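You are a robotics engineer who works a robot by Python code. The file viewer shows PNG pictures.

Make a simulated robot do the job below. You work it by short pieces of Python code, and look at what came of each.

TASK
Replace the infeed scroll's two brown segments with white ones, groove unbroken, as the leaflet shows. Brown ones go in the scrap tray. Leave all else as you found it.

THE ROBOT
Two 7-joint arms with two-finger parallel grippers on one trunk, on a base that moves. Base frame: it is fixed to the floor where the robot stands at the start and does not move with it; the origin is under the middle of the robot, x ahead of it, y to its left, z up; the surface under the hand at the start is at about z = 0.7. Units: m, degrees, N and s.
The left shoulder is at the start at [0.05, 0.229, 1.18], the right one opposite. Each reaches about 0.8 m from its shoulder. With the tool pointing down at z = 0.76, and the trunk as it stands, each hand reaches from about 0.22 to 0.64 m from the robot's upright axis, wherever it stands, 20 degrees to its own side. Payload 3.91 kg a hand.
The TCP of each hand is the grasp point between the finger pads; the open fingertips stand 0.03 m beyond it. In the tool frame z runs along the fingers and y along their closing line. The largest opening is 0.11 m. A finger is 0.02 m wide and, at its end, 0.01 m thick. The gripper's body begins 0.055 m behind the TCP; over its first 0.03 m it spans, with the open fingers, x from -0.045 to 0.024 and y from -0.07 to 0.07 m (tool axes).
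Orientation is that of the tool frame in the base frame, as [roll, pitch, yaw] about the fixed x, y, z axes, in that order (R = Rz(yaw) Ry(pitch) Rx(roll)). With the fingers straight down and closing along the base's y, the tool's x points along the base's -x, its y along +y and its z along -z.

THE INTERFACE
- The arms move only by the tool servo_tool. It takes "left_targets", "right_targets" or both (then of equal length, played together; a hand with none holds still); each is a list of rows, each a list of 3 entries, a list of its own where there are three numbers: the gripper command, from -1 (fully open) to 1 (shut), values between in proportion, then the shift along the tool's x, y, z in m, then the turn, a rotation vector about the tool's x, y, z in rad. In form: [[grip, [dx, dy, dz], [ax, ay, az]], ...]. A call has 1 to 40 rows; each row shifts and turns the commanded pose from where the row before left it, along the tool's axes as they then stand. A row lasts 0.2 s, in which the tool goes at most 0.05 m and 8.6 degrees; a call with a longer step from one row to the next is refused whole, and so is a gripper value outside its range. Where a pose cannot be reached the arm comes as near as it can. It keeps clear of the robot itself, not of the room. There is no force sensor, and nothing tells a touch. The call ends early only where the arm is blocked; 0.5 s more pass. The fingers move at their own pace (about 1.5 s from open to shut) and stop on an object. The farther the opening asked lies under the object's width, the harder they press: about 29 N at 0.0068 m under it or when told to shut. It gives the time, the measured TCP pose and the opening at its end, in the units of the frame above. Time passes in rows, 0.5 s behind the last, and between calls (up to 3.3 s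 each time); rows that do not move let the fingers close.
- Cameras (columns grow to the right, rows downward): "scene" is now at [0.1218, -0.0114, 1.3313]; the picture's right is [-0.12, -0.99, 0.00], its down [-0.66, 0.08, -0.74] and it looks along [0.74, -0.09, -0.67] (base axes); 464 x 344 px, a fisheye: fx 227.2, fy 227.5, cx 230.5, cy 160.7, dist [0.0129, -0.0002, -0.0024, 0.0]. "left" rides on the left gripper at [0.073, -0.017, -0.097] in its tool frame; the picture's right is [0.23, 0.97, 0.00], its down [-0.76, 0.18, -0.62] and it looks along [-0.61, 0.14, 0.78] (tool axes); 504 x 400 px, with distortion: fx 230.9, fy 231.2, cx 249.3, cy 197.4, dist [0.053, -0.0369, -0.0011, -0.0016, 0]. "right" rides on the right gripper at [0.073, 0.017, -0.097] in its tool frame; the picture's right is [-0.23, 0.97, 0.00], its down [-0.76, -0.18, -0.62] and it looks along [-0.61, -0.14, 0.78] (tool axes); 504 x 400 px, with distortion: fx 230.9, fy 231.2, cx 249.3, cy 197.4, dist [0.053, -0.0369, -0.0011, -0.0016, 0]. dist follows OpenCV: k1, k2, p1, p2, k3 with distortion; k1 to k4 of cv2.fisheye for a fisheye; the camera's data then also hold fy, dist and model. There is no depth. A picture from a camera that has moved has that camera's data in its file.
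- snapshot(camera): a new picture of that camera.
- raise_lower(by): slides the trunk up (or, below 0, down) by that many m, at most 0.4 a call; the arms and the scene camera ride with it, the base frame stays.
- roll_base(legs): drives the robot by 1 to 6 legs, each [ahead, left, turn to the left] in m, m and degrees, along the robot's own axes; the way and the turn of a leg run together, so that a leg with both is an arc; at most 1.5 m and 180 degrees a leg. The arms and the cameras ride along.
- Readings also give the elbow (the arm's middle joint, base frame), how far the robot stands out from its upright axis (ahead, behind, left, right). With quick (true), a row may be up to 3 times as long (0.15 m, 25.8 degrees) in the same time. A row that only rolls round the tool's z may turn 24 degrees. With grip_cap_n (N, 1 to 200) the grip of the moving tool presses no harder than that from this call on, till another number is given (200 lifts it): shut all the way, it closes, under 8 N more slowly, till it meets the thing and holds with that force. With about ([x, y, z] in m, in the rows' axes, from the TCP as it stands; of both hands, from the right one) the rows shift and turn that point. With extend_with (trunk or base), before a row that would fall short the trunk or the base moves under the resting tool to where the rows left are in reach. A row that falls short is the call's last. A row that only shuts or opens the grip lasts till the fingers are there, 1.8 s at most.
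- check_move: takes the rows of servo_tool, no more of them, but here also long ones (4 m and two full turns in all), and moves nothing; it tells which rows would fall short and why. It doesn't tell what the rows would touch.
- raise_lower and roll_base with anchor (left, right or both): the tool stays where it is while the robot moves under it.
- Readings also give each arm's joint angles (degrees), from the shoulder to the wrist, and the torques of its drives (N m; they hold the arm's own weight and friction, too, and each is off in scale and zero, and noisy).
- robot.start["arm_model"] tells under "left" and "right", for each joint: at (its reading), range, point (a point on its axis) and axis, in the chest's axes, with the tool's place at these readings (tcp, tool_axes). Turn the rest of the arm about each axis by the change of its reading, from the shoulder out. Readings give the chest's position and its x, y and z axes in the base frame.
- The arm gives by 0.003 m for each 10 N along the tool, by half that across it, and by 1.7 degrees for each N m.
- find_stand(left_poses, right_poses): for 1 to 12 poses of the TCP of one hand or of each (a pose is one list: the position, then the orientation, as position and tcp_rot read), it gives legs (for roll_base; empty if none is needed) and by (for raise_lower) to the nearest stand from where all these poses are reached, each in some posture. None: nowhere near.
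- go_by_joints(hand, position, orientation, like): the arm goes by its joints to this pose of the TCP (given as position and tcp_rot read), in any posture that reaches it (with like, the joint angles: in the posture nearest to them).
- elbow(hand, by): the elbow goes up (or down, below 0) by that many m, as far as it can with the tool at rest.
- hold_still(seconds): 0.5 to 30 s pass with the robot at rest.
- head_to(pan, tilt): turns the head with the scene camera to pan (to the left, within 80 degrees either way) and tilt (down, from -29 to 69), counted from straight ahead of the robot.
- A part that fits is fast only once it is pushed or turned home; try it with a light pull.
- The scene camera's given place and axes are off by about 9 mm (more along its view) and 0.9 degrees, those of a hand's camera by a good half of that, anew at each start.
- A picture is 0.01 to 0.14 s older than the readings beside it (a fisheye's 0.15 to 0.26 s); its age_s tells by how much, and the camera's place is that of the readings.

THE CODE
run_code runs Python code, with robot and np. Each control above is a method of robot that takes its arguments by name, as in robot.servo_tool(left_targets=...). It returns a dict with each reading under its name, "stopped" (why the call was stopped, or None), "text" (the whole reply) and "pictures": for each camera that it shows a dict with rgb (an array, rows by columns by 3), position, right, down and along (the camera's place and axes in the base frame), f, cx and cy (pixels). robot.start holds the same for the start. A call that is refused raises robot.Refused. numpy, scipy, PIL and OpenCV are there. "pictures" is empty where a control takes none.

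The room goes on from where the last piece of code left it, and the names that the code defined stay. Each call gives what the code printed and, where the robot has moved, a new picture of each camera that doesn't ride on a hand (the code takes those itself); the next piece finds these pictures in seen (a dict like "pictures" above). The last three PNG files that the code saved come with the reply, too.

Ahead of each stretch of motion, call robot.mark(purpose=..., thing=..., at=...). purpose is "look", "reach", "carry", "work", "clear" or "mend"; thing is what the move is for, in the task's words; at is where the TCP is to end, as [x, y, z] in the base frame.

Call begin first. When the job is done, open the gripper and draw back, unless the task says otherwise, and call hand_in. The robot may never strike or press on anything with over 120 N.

Request:
begin()

```text
The code runs in /workdir/runs/start0.
time_s: 0.0
left_position: [0.4763, 0.0731, 1.2575]
left_tcp_rot: [-179.9, 0.0, 179.8]
left_grip_width: 0.11
left_joint angles: [120.5, 16.5, -87.0, 68.9, -65.6, 110.5, -122.5]
left_joint torques: [14.33, 0.11, 7.85, -2.13, 0.06, 0.0, -0.02]
left_elbow: [0.3132, 0.2945, 1.3353]
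right_position: [0.3429, -0.3363, 1.3376]
right_tcp_rot: [180.0, -0.1, -180.0]
right_grip_width: 0.11
right_joint angles: [-6.2, 134.2, 37.6, 88.0, -42.8, 111.9, -154.4]
right_joint torques: [5.5, 6.0, 3.94, -4.06, -0.09, -0.01, -0.02]
right_elbow: [0.089, -0.4421, 1.4032]
trunk travel left (down, up): [-0.4, 0.103]
robot x, y, heading: [-0.0004, -0.0026, 0.3]
stands out: [0.522, 0.295, 0.362, 0.516]
chest position: [-0.0001, -0.0015, 1.1792]
chest axes: [[1.0, 0.0, 0.0], [0.0, 1.0, 0.0], [0.0, 0.0, 1.0]]
head pan, tilt: [-7.0, 41.9]
at 0 s; pictures: scene
```

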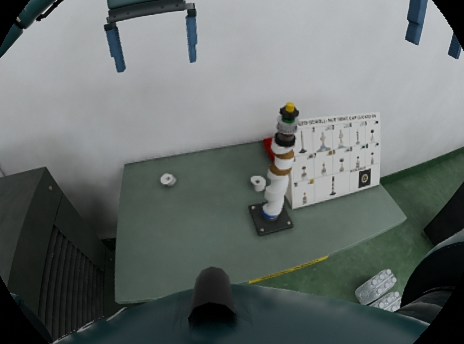

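```python
from PIL import Image
import cv2
print(robot.start.keys())
print(robot.start['text'])
def save(p,name,scale=1,box=None):
    im=Image.fromarray(p['rgb'])
    if box: im=im.crop(box)
    im=im.resize((int(im.width*scale),int(im.height*scale)),Image.LANCZOS)
    im.save(name)
P={}
for c in ['scene','left','right']:
    r=robot.snapshot(camera=c)
    P[c]=r['pictures'][c]
    print({k:v for k,v in P[c].items() if k!='rgb'})
save(P['scene'],'s.png',5,(220,85,400,245))
save(P['left'],'l.png',2)
save(P['right'],'r.png',2)
print(robot.start['arm_model'])
```

```text
dict_keys(['stopped', 'text', 'time_s', 'left_position', 'left_tcp_rot', 'left_grip_width', 'left_joint angles', 'left_joint torques', 'left_elbow', 'right_position', 'right_tcp_rot', 'right_grip_width', 'right_joint angles', 'right_joint torques', 'right_elbow', 'trunk travel left (down, up)', 'robot x, y, heading', 'stands out', 'chest position', 'chest axes', 'head pan, tilt', 'pictures', 'arm_model'])
time_s: 0.0
left_position: [0.4763, 0.0731, 1.2575]
left_tcp_rot: [-179.9, 0.0, 179.8]
left_grip_width: 0.11
left_joint angles: [120.5, 16.5, -87.0, 68.9, -65.6, 110.5, -122.5]
left_joint torques: [14.33, 0.11, 7.85, -2.13, 0.06, 0.0, -0.02]
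left_elbow: [0.3132, 0.2945, 1.3353]
right_position: [0.3429, -0.3363, 1.3376]
right_tcp_rot: [180.0, -0.1, -180.0]
right_grip_width: 0.11
right_joint angles: [-6.2, 134.2, 37.6, 88.0, -42.8, 111.9, -154.4]
right_joint torques: [5.5, 6.0, 3.94, -4.06, -0.09, -0.01, -0.02]
right_elbow: [0.089, -0.4421, 1.4032]
trunk travel left (down, up): [-0.4, 0.103]
robot x, y, heading: [-0.0004, -0.0026, 0.3]
stands out: [0.522, 0.295, 0.362, 0.516]
chest position: [-0.0001, -0.0015, 1.1792]
chest axes: [[1.0, 0.0, 0.0], [0.0, 1.0, 0.0], [0.0, 0.0, 1.0]]
head pan, tilt: [-7.0, 41.9]
{'position': array([ 0.1218, -0.0114,  1.3313]), 'right': array([-0.1221, -0.9925,  0.    ]), 'down': array([-0.6625,  0.0815, -0.7446]), 'along': array([ 0.739 , -0.0909, -0.6675]), 'f': 227.2, 'cx': 230.5, 'cy': 160.7, 'fy': 227.5, 'dist': array([ 0.0129, -0.0002, -0.0024,  0.    ]), 'model': 'fisheye', 'age_s': 0.203}
{'position': array([0.4015, 0.0578, 1.3556]), 'right': array([-2.269e-01,  9.740e-01,  8.000e-04]), 'down': array([0.7612, 0.1768, 0.624 ]), 'along': array([ 0.6076,  0.1423, -0.7814]), 'f': 230.9, 'cx': 249.3, 'cy': 197.4, 'fy': 231.2, 'dist': array([ 0.053 , -0.0369, -0.0011, -0.0016,  0.    ]), 'model': 'radial', 'age_s': 0.022}
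{'position': array([ 0.2702, -0.3198,  1.435 ]), 'right': array([0.2257, 0.9742, 0.0011]), 'down': array([ 0.7622, -0.1774,  0.6226]), 'along': array([ 0.6067, -0.1397, -0.7826]), 'f': 230.9, 'cx': 249.3, 'cy': 197.4, 'fy': 231.2, 'dist': array([ 0.053 , -0.0369, -0.0011, -0.0016,  0.    ]), 'model': 'radial', 'age_s': 0.03}
{'left': {'at': [120.51, 16.55, -87.04, 68.85, -65.64, 110.53, -122.48], 'range': [[-66.0, 170.0], [-23.0, 147.0], [-147.0, 147.0], [2.0, 144.0], [-164.0, 164.0], [-115.0, 115.0], [-172.0, 172.0]], 'point': [[0.05, 0.1646, 0.0], [0.05, 0.229, 0.0], [0.1268, 0.2555, 0.0453], [0.3104, 0.2981, 0.1547], [0.3724, 0.2345, 0.1961], [0.4748, 0.0733, 0.2679], [0.4749, 0.0733, 0.2129]], 'axis': [[0.0, -1.0, 0.0], [-0.5077, 0.0, 0.8615], [-0.8258, -0.2848, -0.4867], [0.5197, -0.0495, -0.8529], [-0.5021, 0.7901, -0.3517], [0.8441, 0.5362, -0.0003], [-0.0003, 0.0011, 1.0]], 'slides': [False, False, False, False, False, False, False], 'tcp': [0.4749, 0.0731, 0.0779], 'tool_axes': [[-1.0, 0.0009, -0.0003], [0.0009, 1.0, -0.0011], [0.0003, -0.0011, -1.0]]}, 'right': {'at': [-6.24, 134.2, 37.62, 88.02, -42.78, 111.87, -154.43], 'range': [[-66.0, 170.0], [-23.0, 147.0], [-147.0, 147.0], [2.0, 144.0], [-164.0, 164.0], [-115.0, 115.0], [-172.0, 172.0]], 'point': [[0.05, -0.1646, 0.0], [0.05, -0.229, 0.0], [0.057, -0.2957, 0.0645], [0.0902, -0.4427, 0.2218], [0.1715, -0.4189, 0.2712], [0.3423, -0.3372, 0.3472], [0.3423, -0.3371, 0.2922]], 'axis': [[0.0, -1.0, 0.0], [-0.9941, 0.0, 0.1087], [0.0758, -0.7169, 0.6931], [-0.545, 0.5522, 0.6308], [0.8371, 0.4005, 0.3726], [-0.4319, 0.9019, 0.0008], [-0.0002, 0.0008, -1.0]], 'slides': [False, False, False, False, False, False, False], 'tcp': [0.3422, -0.337, 0.1572], 'tool_axes': [[-1.0, -0.0003, 0.0002], [-0.0003, 1.0, 0.0008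], [-0.0002, 0.0008, -1.0]]}}
at 0 s; pictures: s.png, l.png, r.png
```

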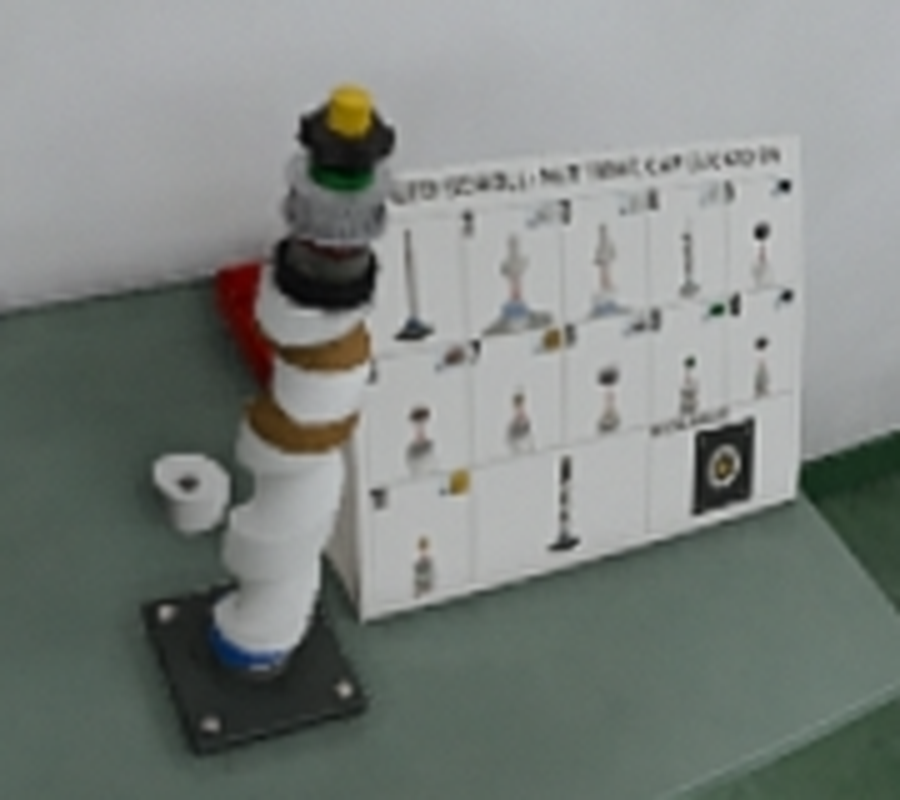

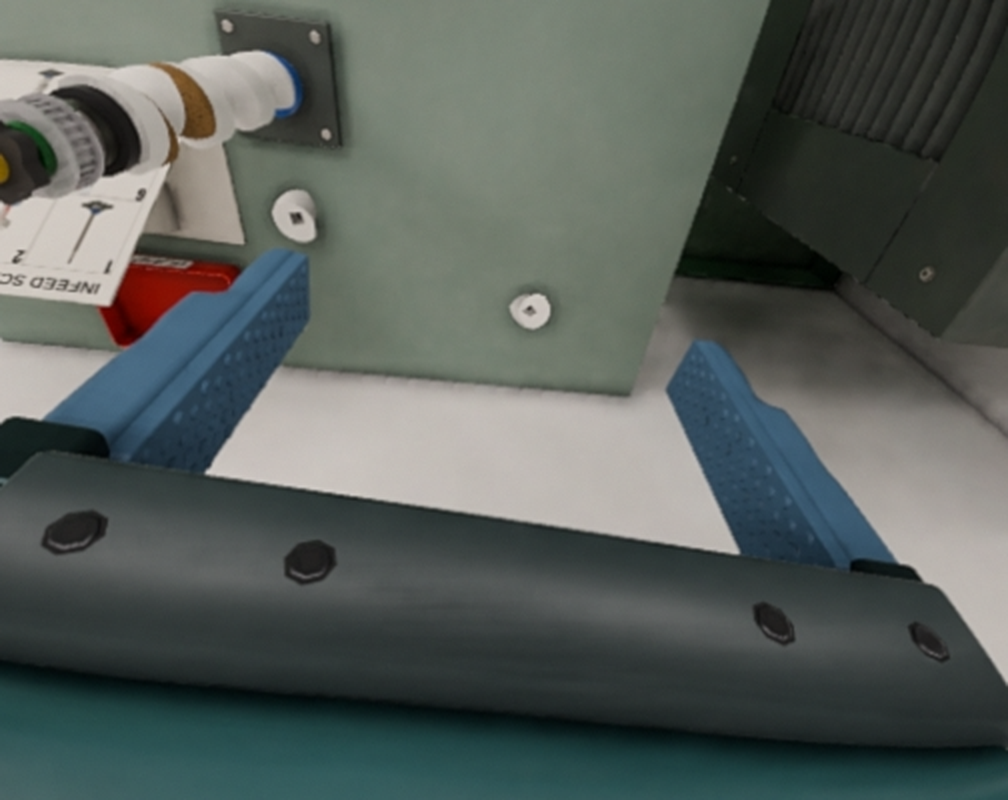

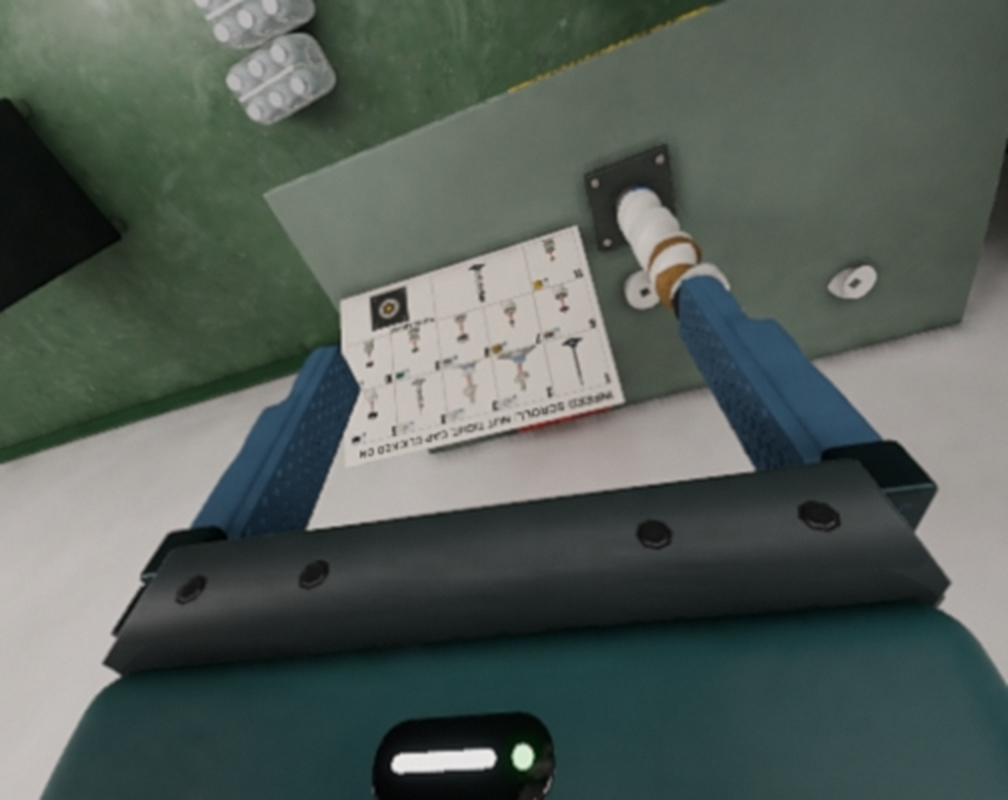

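```python
from scipy.spatial.transform import Rotation as Ro
from scipy.optimize import least_squares
def KK(p): return np.array([[p['f'],0,p['cx']],[0,p['fy'],p['cy']],[0,0,1.]])
def Rc(p): 
    M=np.array([p['right'],p['down'],p['along']]).T
    u,s,vt=np.linalg.svd(M); return u@vt
def ray(p,uv):
    a=np.array(uv,float).reshape(-1,1,2)
    if p['model']=='fisheye': n=cv2.fisheye.undistortPoints(a,KK(p),np.array(p['dist'],float))
    else: n=cv2.undistortPointsIter(a,KK(p),np.array(p['dist'],float),None,None,(3,50,1e-9)) if hasattr(cv2,'undistortPointsIter') else cv2.undistortPoints(a,KK(p),np.array(p['dist'],float))
    n=n.reshape(-1,2); d=np.c_[n,np.ones(len(n))]@Rc(p).T
    d/=np.linalg.norm(d,axis=1)[:,None]
    return d[0] if np.ndim(uv)==1 else d
def proj(p,X):
    X=np.array(X,float); Y=(X.reshape(-1,3)-p['position'])@Rc(p)
    if p['model']=='fisheye':
        r=np.hypot(Y[:,0],Y[:,1])+1e-12; th=np.arctan2(r,Y[:,2]); k=p['dist']
        td=th*(1+k[0]*th**2+k[1]*th**4+k[2]*th**6+k[3]*th**8)
        uv=np.c_[p['f']*td*Y[:,0]/r+p['cx'],p['fy']*td*Y[:,1]/r+p['cy']]
    else:
        x=Y[:,0]/Y[:,2];y=Y[:,1]/Y[:,2];r2=x*x+y*y;k1,k2,p1,p2,k3=p['dist']
        c=1+k1*r2+k2*r2**2+k3*r2**3
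        uv=np.c_[p['f']*(x*c+2*p1*x*y+p2*(r2+2*x*x))+p['cx'],p['fy']*(y*c+p1*(r2+2*y*y)+2*p2*x*y)+p['cy']]
    return uv[0] if X.ndim==1 else uv
def onz(p,uv,z):
    d=ray(p,uv); return p['position']+d*(z-p['position'][2])/d[2]
def tri(obs):
    A=np.zeros((3,3));b=np.zeros(3)
    for p,uv in obs:
        d=ray(p,uv);M=np.eye(3)-np.outer(d,d);A+=M;b+=M@p['position']
    X=np.linalg.solve(A,b)
    return X,[np.round(proj(p,X)-uv,1) for p,uv in obs]
np.set_printoptions(precision=4,suppress=True,linewidth=150)
S,L,Rr=P['scene'],P['left'],P['right']
def sc(u,v): return ((u+.5)/5-.5+220,(v+.5)/5-.5+85)
def h(u,v): return ((u+.5)/2-.5,(v+.5)/2-.5)
print('bolt near left',tri([(S,sc(210,723)),(L,h(315,37)),(Rr,h(659,159))]))
print('bolt near right',tri([(S,sc(344,689)),(L,h(227,25)),(Rr,h(595,183))]))
print('bolt far left',tri([(S,sc(167,612)),(L,h(326,134))]))
print('white1',tri([(S,sc(189,483)),(L,h(296,218)),(Rr,h(645,291))]))
print('white2',tri([(S,(167.5,178)),(L,h(530,310)),(Rr,h(854,284))]))
print('cap',tri([(S,sc(350,95)),(L,h(-8,165))]))
print('leaf BL',tri([(S,sc(362,620)),(Rr,h(577,226))]))
print('leaf BR',tri([(S,sc(797,497)),(Rr,h(341,299))]))
print('leaf TR',tri([(S,sc(800,133)),(Rr,h(346,465))]))
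print('leaf TL',tri([(L,h(110,305)),(Rr,h(623,402))]))
im=Image.fromarray(Rr['rgb']).crop((160,105,320,240)).rotate(180).resize((1280,1080),Image.LANCZOS); im.save('r.png')
save(L,'l.png',6,(0,0,180,180))
save(S,'s.png',2.5)
```

```text
bolt near left (array([ 0.4629, -0.1381,  0.7302]), [array([-3.4,  1.3]), array([-5.5, -0.4]), array([-0.1, -0.2])])
bolt near right (array([ 0.4726, -0.227 ,  0.7316]), [array([-3.1,  1.3]), array([-5.6, -0.6]), array([-0.2, -0.2])])
bolt far left (array([ 0.5546, -0.1292,  0.7231]), [array([-3.1,  1.3]), array([-4.9, -0.2])])
white1 (array([ 0.6577, -0.1639,  0.7341]), [array([-2.9,  1.1]), array([-4.2, -0.9]), array([-0.2,  0.6])])
white2 (array([0.7223, 0.1669, 0.7276]), [array([-3.4,  0.3]), array([-4.6,  0.2]), array([ 0.1, -0.8])])
cap (array([ 0.5092, -0.1738,  1.1172]), [array([-3.1,  2.7]), array([-10.5,   1.1])])
leaf BL (array([ 0.5208, -0.2605,  0.7425]), [array([-0.4, -0.5]), array([-0.5, -0.6])])
leaf BR (array([ 0.5439, -0.6373,  0.767 ]), [array([0.1, 0.1]), array([0.1, 0.1])])
leaf TR (array([ 0.6807, -0.6242,  1.0021]), [array([0.8, 0.8]), array([1.1, 1.1])])
leaf TL (array([ 0.6871, -0.2469,  0.9596]), [array([-0.,  0.]), array([-0., -0.])])
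at 0 s; pictures: r.png, l.png, s.png
```

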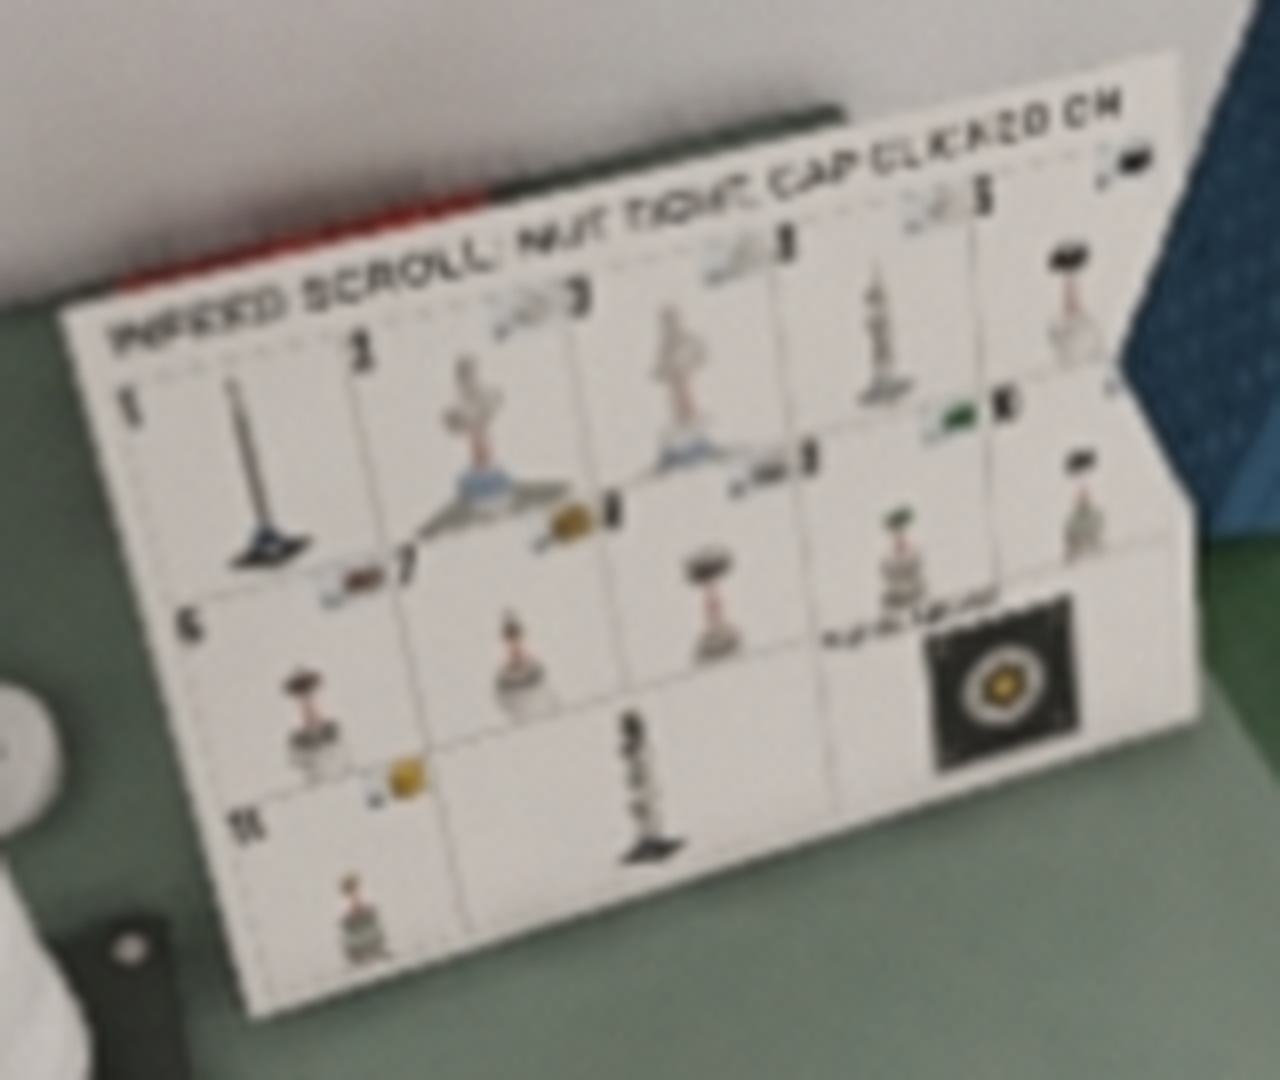

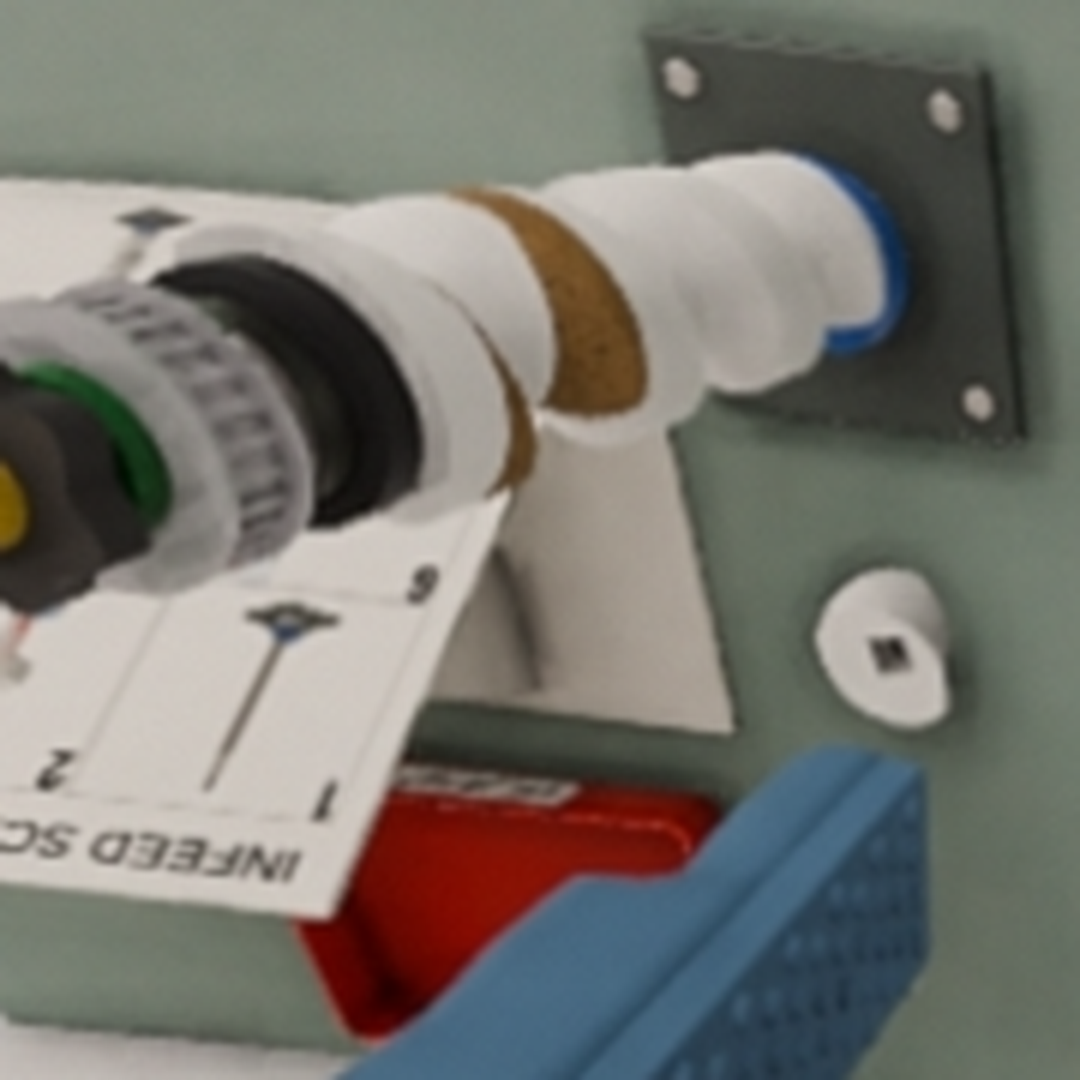

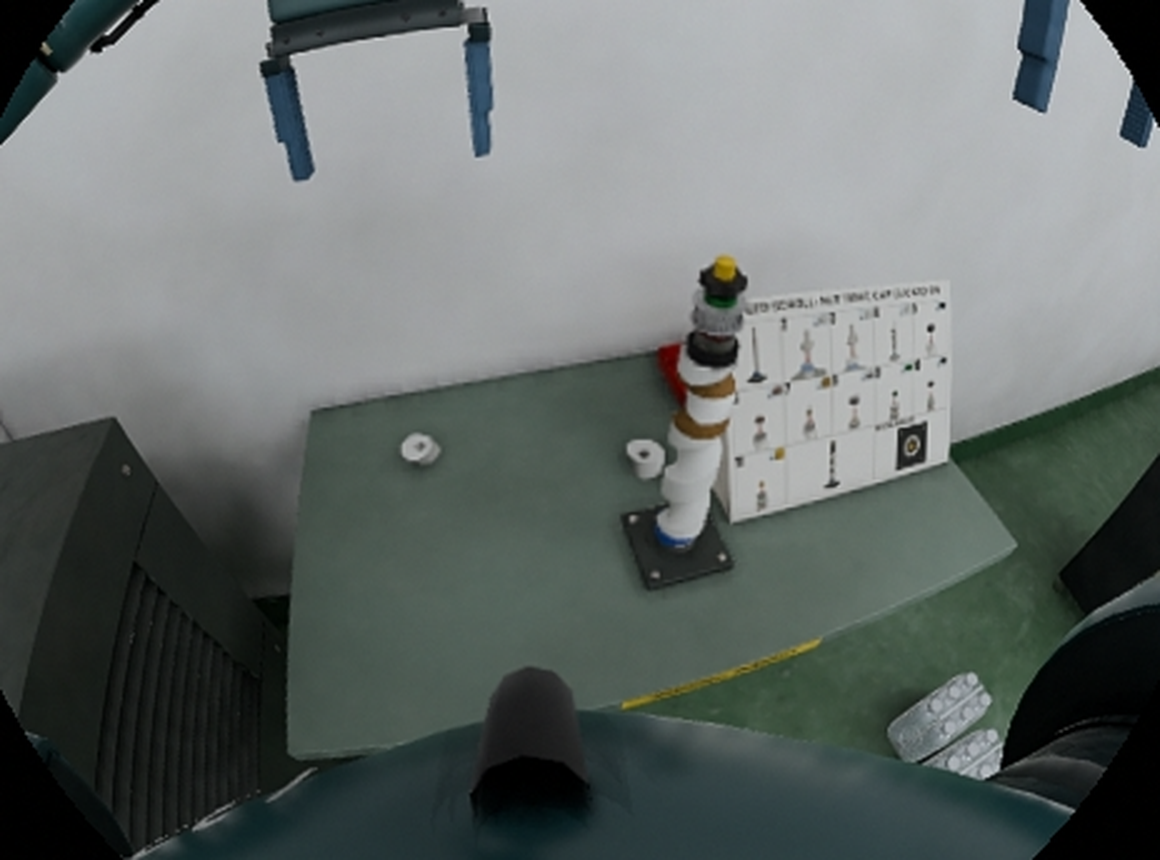

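```python
def s25(u,v): return ((u+.5)/2.5-.5,(v+.5)/2.5-.5)
for n,uv in dict(FL=(290,755),BL=(312,411),FR=(1016,545),y1=(624,706),y2=(820,642),tray=(658,348),lBL=(731,522),lBR=(949,462)).items(): print(n,onz(S,s25(*uv),0.7))
for n,uv in dict(FR=(265,192),BL=(962,321),BR=(430,452),y1=(708,10),y2=(510,91),lBL=(577,226),lBR=(341,299)).items(): print('R',n,onz(Rr,h(*uv),0.7))
for n,uv in dict(BL=(631,393),tent=(245,243),trayNL=(240,268),trayFR=(120,345),trayNR=(100,305)).items(): print('L',n,onz(L,h(*uv),0.7),onz(L,h(*uv),0.73))
AM=robot.start['arm_model']
def fk(hand,q,pts=False):
    m=AM[hand]; R=np.eye(3); t=np.zeros(3); out=[]
    for i in range(7):
        p=np.array(m['point'][i]); a=np.array(m['axis'][i]); a=a/np.linalg.norm(a)
        out.append(R@p+t)
        Ri=Ro.from_rotvec(a*np.radians(q[i]-m['at'][i])).as_matrix()
        t=t+R@(p-Ri@p); R=R@Ri
    T=R@np.array(m['tcp'])+t; RT=R@np.array(m['tool_axes']).T
    return (T,RT,np.array(out)) if pts else (T,RT)
for hd in ['left','right']:
    T,RT,o=fk(hd,AM[hd]['at'],True); print(hd,np.linalg.norm(o[3]-o[1]),np.linalg.norm(o[5]-o[3]),np.linalg.norm(T-o[5]))
ST=dict(robot.start)
def upd(r):
    for k,v in r.items():
        if k not in('pictures',): ST[k]=v
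    return r
def pose(hd): return np.array(ST[hd+'_position'],float),Ro.from_euler('xyz',ST[hd+'_tcp_rot'],degrees=True).as_matrix()
def eul(R): return Ro.from_matrix(R).as_euler('xyz',degrees=True)
def Rz(a): return Ro.from_euler('z',a,degrees=True).as_matrix()
def side(head,pitch):
    # camera up; tool points to heading head, pitch below the horizontal
    c,s=np.cos(np.radians(pitch)),np.sin(np.radians(pitch))
    z=np.array([c,0,-s]);x=np.array([s,0,c]);y=np.cross(z,x)
    return Rz(head)@np.array([x,y,z]).T
def down(yaw,lean=0):
    # camera toward the robot at yaw 0; lean tips the fingers forward
    return Rz(yaw)@Ro.from_euler('y',-lean,degrees=True).as_matrix()@np.diag([-1.,1,-1])
def campose(hd,p,R):
    c=dict(P[hd]); s=1 if hd=='right' else -1
    p0,R0=np.array(robot.start[hd+'_position']),Ro.from_euler('xyz',robot.start[hd+'_tcp_rot'],degrees=True).as_matrix()
    c['position']=p+R@R0.T@(P[hd]['position']-p0)
    for k in('right','down','along'): c[k]=R@R0.T@P[hd][k]
    return c
leaf=np.array([[0.53,-0.26,0.70],[0.57,-0.67,0.70],[0.72,-0.65,0.95],[0.687,-0.247,0.955]])
for p,R in [((0.50,-0.47,1.0),down(14,25)),((0.50,-0.48,0.96),down(18,35)),((0.48,-0.48,0.93),down(18,40))]:
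    print(proj(campose('right',np.array(p),R),leaf).round())
```

```text
FL [0.2704 0.2961 0.7   ]
BL [0.8555 0.3683 0.7   ]
FR [ 0.4036 -0.7417  0.7   ]
y1 [ 0.3141 -0.0876  0.7   ]
y2 [ 0.3461 -0.3406  0.7   ]
tray [ 0.9546 -0.2676  0.7   ]
lBL [ 0.5476 -0.2797  0.7   ]
lBR [ 0.5915 -0.7113  0.7   ]
R FR [ 0.3861 -0.7024  0.7   ]
R BL [0.8638 0.3936 0.7   ]
R BR [ 0.9633 -0.639   0.7   ]
R y1 [ 0.3183 -0.0697  0.7   ]
R y2 [ 0.3442 -0.3209  0.7   ]
R lBL [ 0.5382 -0.2556  0.7   ]
R lBR [ 0.571  -0.6694  0.7   ]
L BL [0.8523 0.4079 0.7   ] [0.8317 0.3919 0.73  ]
L tent [ 0.7242 -0.2361  0.7   ] [ 0.7094 -0.2226  0.73  ]
L trayNL [ 0.7649 -0.2472  0.7   ] [ 0.7483 -0.2332  0.73  ]
L trayFR [ 0.9497 -0.4508  0.7   ] [ 0.9246 -0.4276  0.73  ]
L trayNR [ 0.8777 -0.4616  0.7   ] [ 0.8559 -0.4379  0.73  ]
left 0.3106687303221874 0.3006270779553964 0.19000013157890183
right 0.3106106405131672 0.30068225754107936 0.1900001315789018
[[388. -12.]
 [ 71.  25.]
 [111. 245.]
 [400. 217.]]
[[406. -31.]
 [ 26.  -8.]
 [ 99. 252.]
 [391. 218.]]
[[408. -20.]
 [ 14.  12.]
 [106. 264.]
 [383. 225.]]
at 0 s; pictures: none, as the robot has not moved
```

```python
from scipy.spatial.transform import Slerp
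GR={'left':-1.0,'right':-1.0}
def gw(w): return float(np.clip(1-2*w/0.11,-1,1))
def interp(p0,R0,wps,v=0.035,w=7.0,n=None,ease=True,g0=-1,rnd=0.0):
    # wps: list of (p,R,grip or None). returns list of absolute (p,R,g), one per row
    ps=[np.array(p0,float)];Rs=[R0];gs=[g0]
    for wp in wps:
        ps.append(np.array(wp[0],float));Rs.append(wp[1] if wp[1] is not None else Rs[-1]);gs.append(wp[2] if len(wp)>2 and wp[2] is not None else gs[-1])
    c=[0]
    for i in range(1,len(ps)):
        c.append(c[-1]+max(np.linalg.norm(ps[i]-ps[i-1])/v,np.degrees(Ro.from_matrix(Rs[i-1].T@Rs[i]).magnitude())/w,1e-3))
    c=np.array(c);T=c[-1]
    if n is None: n=max(1,int(np.ceil(T+(1.0 if ease and T>1.5 else 0))))
    if ease and n>=3:
        wts=np.ones(n); wts[0]=wts[-1]=0.5
    else: wts=np.ones(n)
    s=np.minimum(np.cumsum(wts)/wts.sum()*T,T)
    sl=Slerp(c,Ro.from_matrix(np.array(Rs))); ps=np.array(ps)
    def pos(t): return np.array([np.interp(t,c,ps[:,k]) for k in range(3)])
    out=[]
    for t in s:
        r=min(rnd,t,T-t)
        p=np.mean([pos(t+d) for d in np.linspace(-r,r,9)],axis=0) if r>0 else pos(t)
        out.append((p,sl(t).as_matrix(),float(np.interp(t,c,gs))))
    return out
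def torows(p0,R0,seq):
    rows=[];p,R=np.array(p0,float),R0
    for q,Q,g in seq:
        rows.append([float(np.clip(g,-1,1)),[float(x) for x in R.T@(q-p)],[float(x) for x in Ro.from_matrix(R.T@Q).as_rotvec()]]);p,R=q,Q
    return rows
def plan(hd,wps,**k):
    p0,R0=pose(hd); return torows(p0,R0,interp(p0,R0,wps,g0=GR[hd],**k))
def show(r=None):
    for hd in('left','right'):
        print(hd,np.round(ST[hd+'_position'],4),np.round(ST[hd+'_tcp_rot'],1),'w',ST[hd+'_grip_width'],'q',np.round(ST[hd+'_joint angles']),'el',np.round(ST[hd+'_elbow'],2))
    print('t',ST['time_s'],'stopped',ST.get('stopped'),'chest',ST['chest position'],ST['robot x, y, heading'])
def run(left=None,right=None,quiet=False,**k):
    a={}
    n=max(len(left or []),len(right or []))
    for hd,rows in(('left',left),('right',right)):
        if rows:
            rows=list(rows)+[[rows[-1][0],[0,0,0],[0,0,0]]]*(n-len(rows)); a[hd+'_targets']=rows; GR[hd]=rows[-1][0]
    r=upd(robot.servo_tool(**a,**k))
    if r['stopped']: print('STOPPED',r['text'])
    if not quiet: show()
    return r
def chk(left=None,right=None):
    a={}
    if left:a['left_targets']=left
    if right:a['right_targets']=right
    r=robot.check_move(**a); print(r['text']); return r
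LOG=[]
def snap(c,tag=''):
    r=robot.snapshot(camera=c); p=r['pictures'][c]
    if c!='scene': p['hp']=pose(c)
    p['cam']=c;p['tag']=tag;LOG.append(p); return p
rows=plan('right',[((0.48,-0.48,0.97),down(18,31))],v=0.04)
print(len(rows)); chk(right=rows)
```

```text
12
right hand would fall short: row 9, 10, 11, 12 (row 9: joint 7 at its end (1 is at the shoulder); short by 0.034 m and 3.0 degrees; another posture of the arm reaches the last pose; with extend_with the robot looks for a place from which the rows are in reach)
at 0 s; pictures: scene
```

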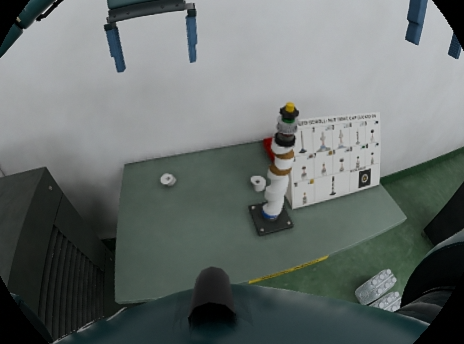

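```python
def chest():
    return np.array(ST['chest position'],float),Rz(ST['robot x, y, heading'][2])
def ik(hd,p,R,q0,cp=None,cR=None,pull=0.0,its=40):
    if cp is None: cp,cR=chest()
    pl=cR.T@(np.array(p)-cp);Rl=cR.T@R;rg=np.array(AM[hd]['range']);q0=np.clip(np.array(q0,float),rg[:,0]+1.01,rg[:,1]-1.01)
    mid=rg.mean(1);hw=(rg[:,1]-rg[:,0])/2
    def f(q):
        T,RT=fk(hd,q)
        return np.r_[(T-pl)*1000,np.degrees(Ro.from_matrix(RT.T@Rl).as_rotvec())*5,(q-q0)*0.02,pull*((q-mid)/hw)**4]
    s=least_squares(f,q0,bounds=(rg[:,0]+1,rg[:,1]-1),max_nfev=its)
    return s.x,np.linalg.norm(s.fun[:6])
def sim(hd,seq,q0=None,cp=None,cR=None,pull=0.5,every=1):
    q=np.array(ST[hd+'_joint angles'] if q0 is None else q0,float)
    if cp is None: cp,cR=chest()
    for i,(p,R,g) in enumerate(seq):
        q,e=ik(hd,p,R,q,cp,cR,pull)
        if i%every==0 or i==len(seq)-1 or e>2: print(i,np.round(p,3),np.round(q),'err %.1f'%e,'el',np.round(cp+cR@fk(hd,q,True)[2][3],2))
    return q
for p,R in [((0.49,-0.46,0.93),side(5,25)),((0.47,-0.46,0.90),side(5,20)),((0.47,-0.46,0.92),side(5,30)),((0.49,-0.48,0.94),side(10,35))]:
    print(campose('right',np.array(p),R)['position'],proj(campose('right',np.array(p),R),leaf).round().tolist())
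p0,R0=pose('right')
wps=[((0.42,-0.44,1.16),down(-90)),((0.48,-0.47,0.92),side(5,30))]
seq=interp(p0,R0,wps,v=0.04,w=8.3)
sim('right',seq,every=3)
chk(right=torows(p0,R0,seq))
```

```text
[ 0.4343 -0.4814  1.0372] [[157.0, 246.0], [432.0, 199.0], [448.0, -67.0], [27.0, 23.0]]
[ 0.4052 -0.4822  1.0017] [[150.0, 241.0], [442.0, 190.0], [430.0, -72.0], [29.0, 1.0]]
[ 0.4238 -0.4806  1.0317] [[154.0, 220.0], [427.0, 169.0], [391.0, -22.0], [10.0, -15.0]]
[ 0.4556 -0.5028  1.0555] [[151.0, 212.0], [413.0, 185.0], [416.0, -24.0], [7.0, -13.0]]
0 [ 0.346 -0.341  1.329] [  -6.  134.   36.   89.  -43.  111. -151.] err 0.0 el [ 0.09 -0.45  1.4 ]
3 [ 0.368 -0.37   1.28 ] [  -6.  132.   27.   92.  -47.  103. -131.] err 0.0 el [ 0.09 -0.46  1.39]
6 [ 0.389 -0.398  1.231] [  -8.  130.   20.   93.  -50.   96. -111.] err 0.0 el [ 0.1  -0.46  1.38]
9 [ 0.41  -0.427  1.182] [-12. 129.  15.  92. -52.  88. -90.] err 0.0 el [ 0.11 -0.47  1.37]
12 [ 0.428 -0.444  1.128] [-13. 121.  10.  94. -55.  77. -72.] err 0.0 el [ 0.11 -0.49  1.34]
15 [ 0.443 -0.451  1.068] [ -4. 109.  -2. 100. -61.  59. -55.] err 0.0 el [ 0.08 -0.52  1.28]
18 [ 0.458 -0.459  1.009] [  6. 106. -24. 105. -62.  31. -42.] err 0.0 el [ 0.06 -0.53  1.26]
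21 [ 0.473 -0.466  0.95 ] [-15. 107. -22. 106. -59.  -4. -29.] err 0.0 el [ 0.09 -0.53  1.25]
23 [ 0.48 -0.47  0.92] [-33. 103.  -9. 105. -49. -18. -33.] err 0.0 el [ 0.11 -0.53  1.22]
every row is in reach
at 0 s; pictures: scene
```

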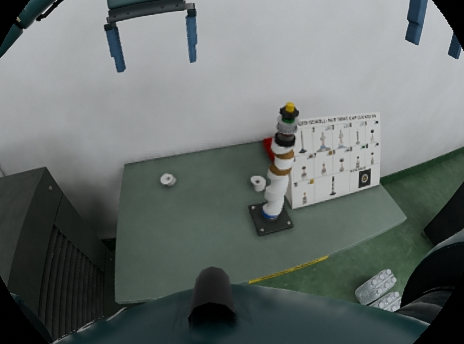

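```python
def camrel(hd):
    p0,R0=np.array(robot.start[hd+'_position']),Ro.from_euler('xyz',robot.start[hd+'_tcp_rot'],degrees=True).as_matrix()
    return R0.T@(P[hd]['position']-p0),R0.T@Rc(P[hd])
def tool_for_cam(hd,cpos,along,right):
    z=np.array(along,float);z/=np.linalg.norm(z);x=np.array(right,float);x-=z*(x@z);x/=np.linalg.norm(x);y=np.cross(z,x)
    t,C=camrel(hd);R=np.array([x,y,z]).T@C.T
    return np.array(cpos)-R@t,R
lc=leaf.mean(0); ex=leaf[1]-leaf[0];ex/=np.linalg.norm(ex); ey=leaf[3]-leaf[0]; ey-=ex*(ey@ex);ey/=np.linalg.norm(ey); nn=np.cross(ex,ey); print(lc,ex,ey,nn)
for d,up,tl in[(0.24,0.0,8),(0.25,0.0,15),(0.23,-0.02,10),(0.23,-0.04,5)]:
    cp_=lc+nn*d+ey*up
    al=-nn*np.cos(np.radians(tl))-ey*np.sin(np.radians(tl))
    p,R=tool_for_cam('right',cp_,al,ex); print(p,eul(R),R[:,2],proj(campose('right',p,R),leaf).round().tolist())
```

```text
[ 0.6268 -0.4567  0.8262] [ 0.0971 -0.9953  0.    ] [0.5231 0.051  0.8508] [-0.8467 -0.0826  0.5255]
[ 0.5189 -0.4675  0.8758] [ 94.8766 -76.9091  90.9088] [ 0.9949  0.0986 -0.0193] [[62.0, 300.0], [436.0, 300.0], [463.0, 10.0], [34.0, 2.0]]
[ 0.5005 -0.4693  0.87  ] [122.2639 -74.6892  64.3234] [ 0.9852  0.0976 -0.141 ] [[77.0, 263.0], [422.0, 263.0], [469.0, -26.0], [28.0, -33.0]]
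[ 0.5142 -0.468   0.8502] [103.509  -76.6001  82.5051] [ 0.9937  0.0985 -0.0541] [[55.0, 279.0], [443.0, 278.0], [473.0, -28.0], [24.0, -35.0]]
[ 0.5103 -0.4683  0.8416] [ 81.6562 -76.8156 103.7861] [0.9946 0.0986 0.0331] [[47.0, 283.0], [451.0, 283.0], [463.0, -20.0], [35.0, -26.0]]
at 0 s; pictures: none, as the robot has not moved
```

```python
for d,up,tl in[(0.26,0.06,30),(0.24,0.10,38),(0.22,0.12,43),(0.27,0.03,22),(0.2,0.12,44)]:
    cp_=lc+nn*d+ey*up
    al=-nn*np.cos(np.radians(tl))-ey*np.sin(np.radians(tl))
    p,R=tool_for_cam('right',cp_,al,ex); print(p,eul(R),R[:,2],proj(campose('right',p,R),leaf).round().tolist())
```

```text
[ 0.4979 -0.4696  0.907 ] [152.1797 -63.6617  36.1571] [ 0.9153  0.0908 -0.3924] [[103.0, 233.0], [396.0, 233.0], [480.0, -36.0], [17.0, -43.0]]
[ 0.5203 -0.4674  0.9232] [159.5597 -56.5443  29.7447] [ 0.852   0.0847 -0.5166] [[108.0, 230.0], [390.0, 230.0], [494.0, -25.0], [5.0, -30.0]]
[ 0.5377 -0.4657  0.9263] [162.8781 -51.9341  27.0496] [ 0.804   0.08   -0.5892] [[109.0, 228.0], [390.0, 228.0], [496.0, -9.0], [10.0, -7.0]]
[ 0.4879 -0.4705  0.8962] [140.1386 -70.1568  47.2575] [ 0.9607  0.0953 -0.2606] [[97.0, 244.0], [402.0, 244.0], [466.0, -26.0], [30.0, -34.0]]
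[ 0.5525 -0.4642  0.9152] [163.4599 -51.0021  26.5944] [ 0.7936  0.079  -0.6033] [[103.0, 235.0], [395.0, 235.0], [469.0, 26.0], [58.0, 44.0]]
at 0 s; pictures: none, as the robot has not moved
```

```python
cp_=lc+nn*0.22+ey*0.11; tl=40
p,R=tool_for_cam('right',cp_,-nn*np.cos(np.radians(tl))-ey*np.sin(np.radians(tl)),ex)
rows=plan('right',[((0.44,-0.44,1.15),down(-90)),(p,R)],v=0.04,w=8.3,rnd=3)
c=chk(right=rows)
if 'every row is in reach' in c['text']:
    robot.mark(purpose='look',thing='the leaflet',at=[float(x) for x in p])
    run(right=rows)
    a=snap('right','leaflet'); save(a,'r.png',3,(0,0,504,270))
    save(a,'r1.png',6,(20,0,270,170)); save(a,'r2.png',6,(240,0,490,170))
```

```text
every row is in reach
left [0.4763 0.0732 1.2575] [-179.9    0.   179.8] w 0.11 q [ 120.   17.  -87.   69.  -66.  110. -122.] el [0.31 0.29 1.34]
right [ 0.5394 -0.4653  0.9199] [160.9 -54.8  28.6] w 0.11 q [-57. 113.  14.  94. -49. -14. -36.] el [ 0.17 -0.51  1.23]
t 5.1 stopped None chest [0.0004, -0.0004, 1.1795] [-0.0004, -0.0026, 0.3]
at 5 s; pictures: scene, r.png, r1.png, r2.png
```

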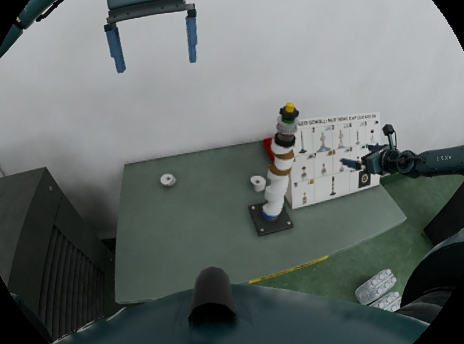

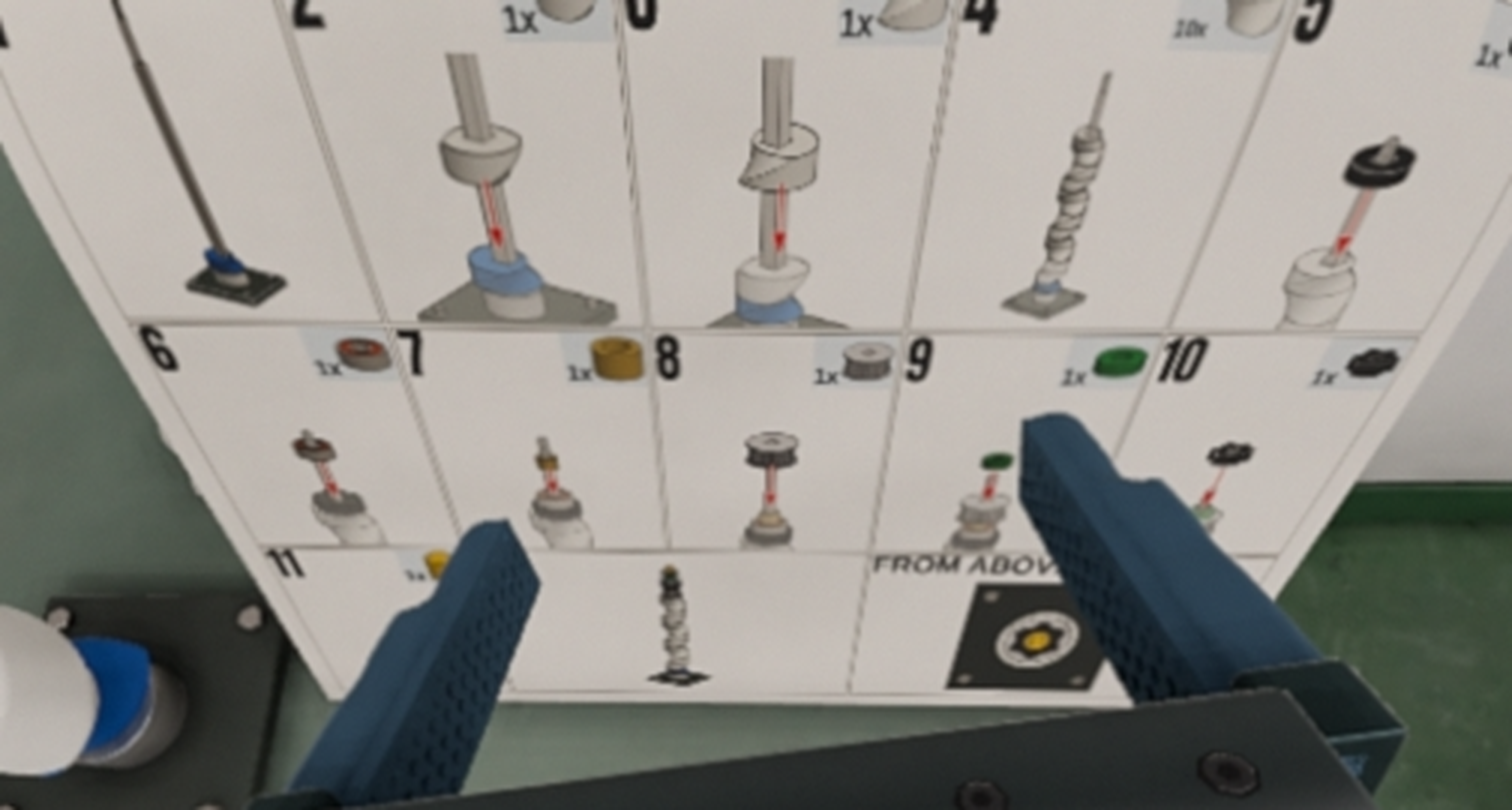

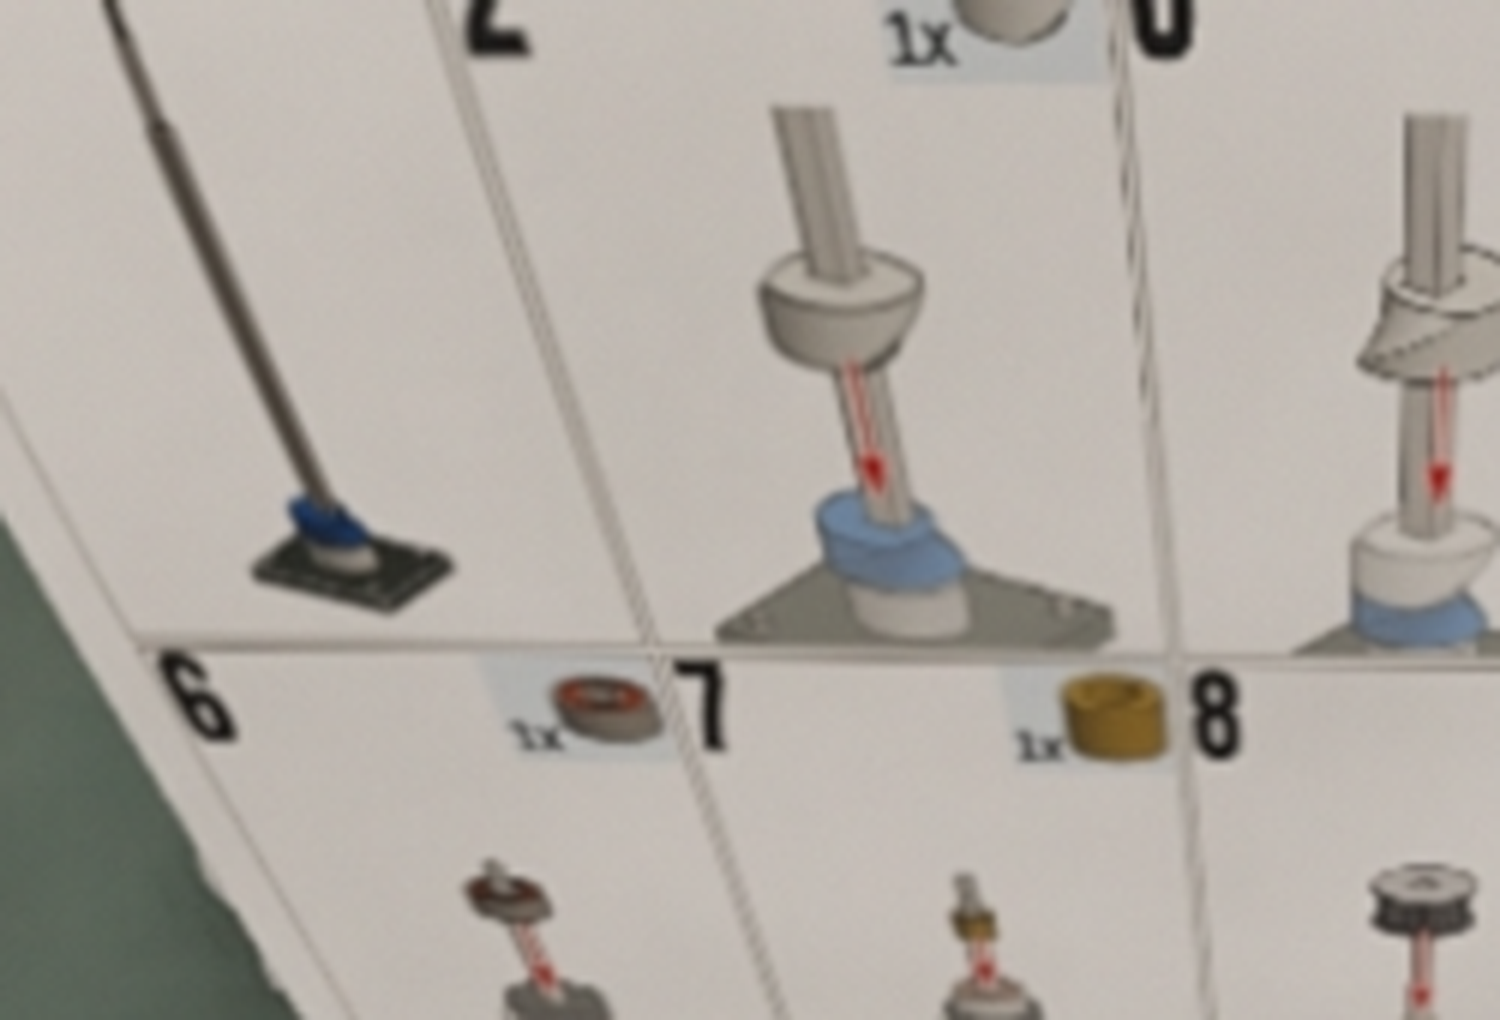

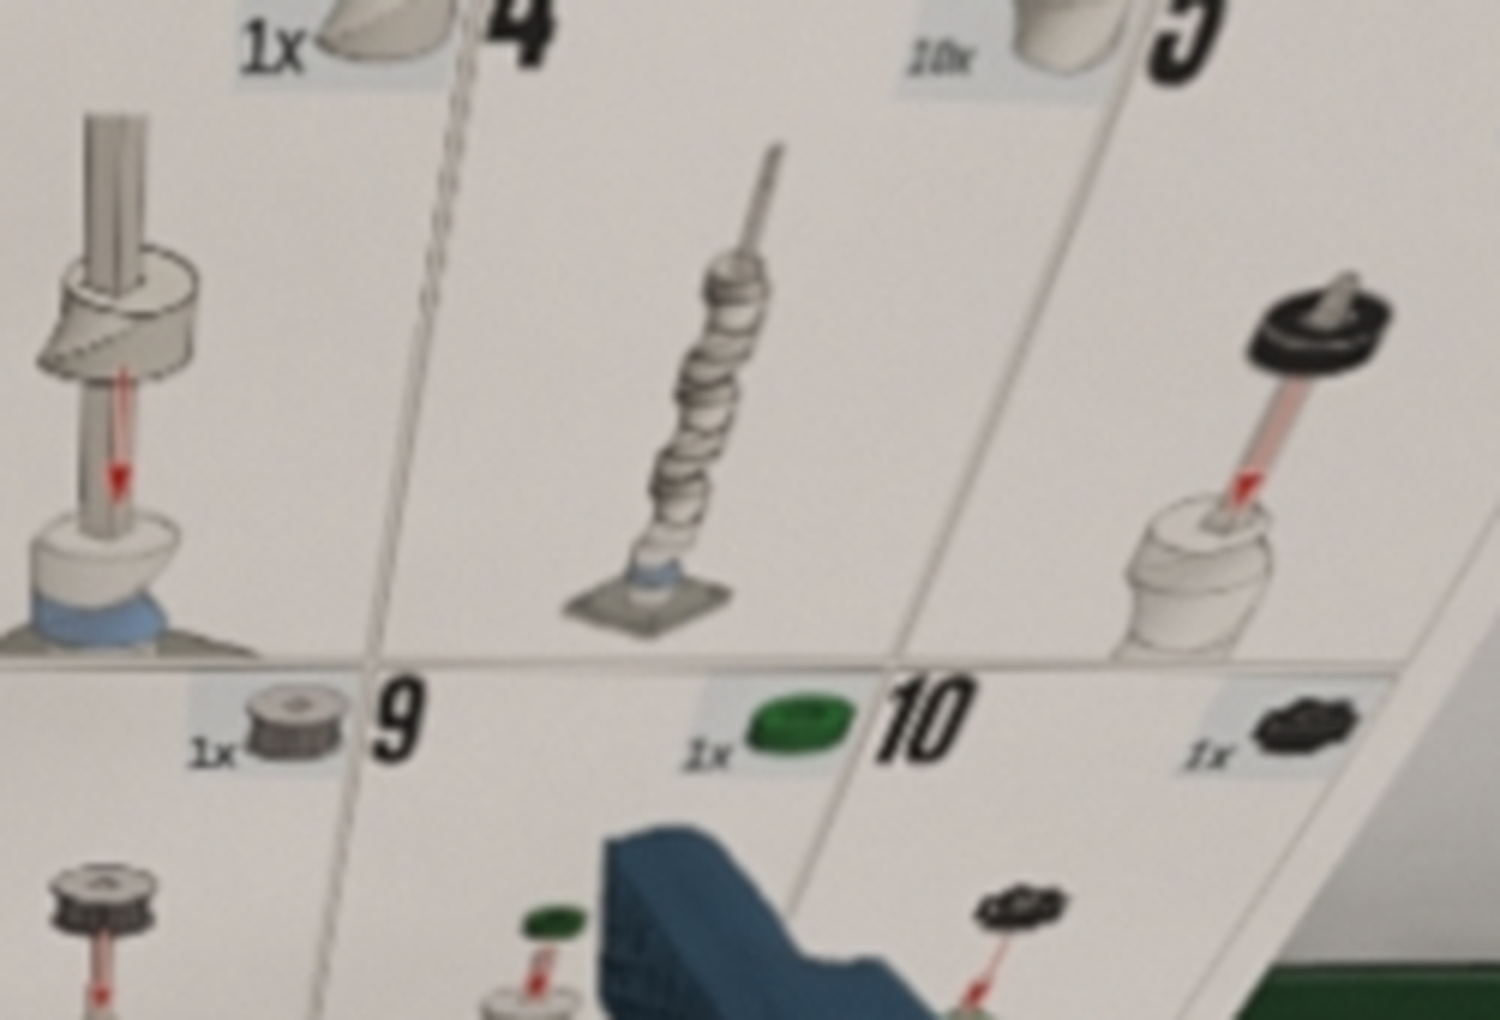

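```python
def PL(p,R): return [float(x) for x in p]+[float(x) for x in eul(R)]
for hd,p,R in [('left',(0.84,-0.27,0.76),side(-70,35)),('left',(0.84,-0.27,0.76),side(-50,45)),('right',(0.82,-0.33,0.78),side(0,80)),('left',(0.82,-0.30,0.78),side(-30,70))]:
    try:
        r=robot.find_stand(**{hd+'_poses':[PL(p,R)]}); print(hd,p,r['text'])
    except Exception as e: print('ERR',e)
save(a,'r.png',2)
s=snap('scene'); save(s,'s.png',8,(250,95,320,240))
```

```text
left (0.84, -0.27, 0.76) legs: [[0.075, -0.15, 0.0], [0.0, 0.0, -60.0]]
by: -0.3
left (0.84, -0.27, 0.76) legs: [[0.075, -0.075, 0.0], [0.0, 0.0, -60.0]]
by: -0.2
right (0.82, -0.33, 0.78) legs: [[0.15, -0.225, 0.0], [0.0, 0.0, 30.0]]
by: -0.3
left (0.82, -0.3, 0.78) legs: [[0.075, -0.225, 0.0], [0.0, 0.0, -60.0]]
by: -0.2
at 5 s; pictures: scene, r.png, s.png
```

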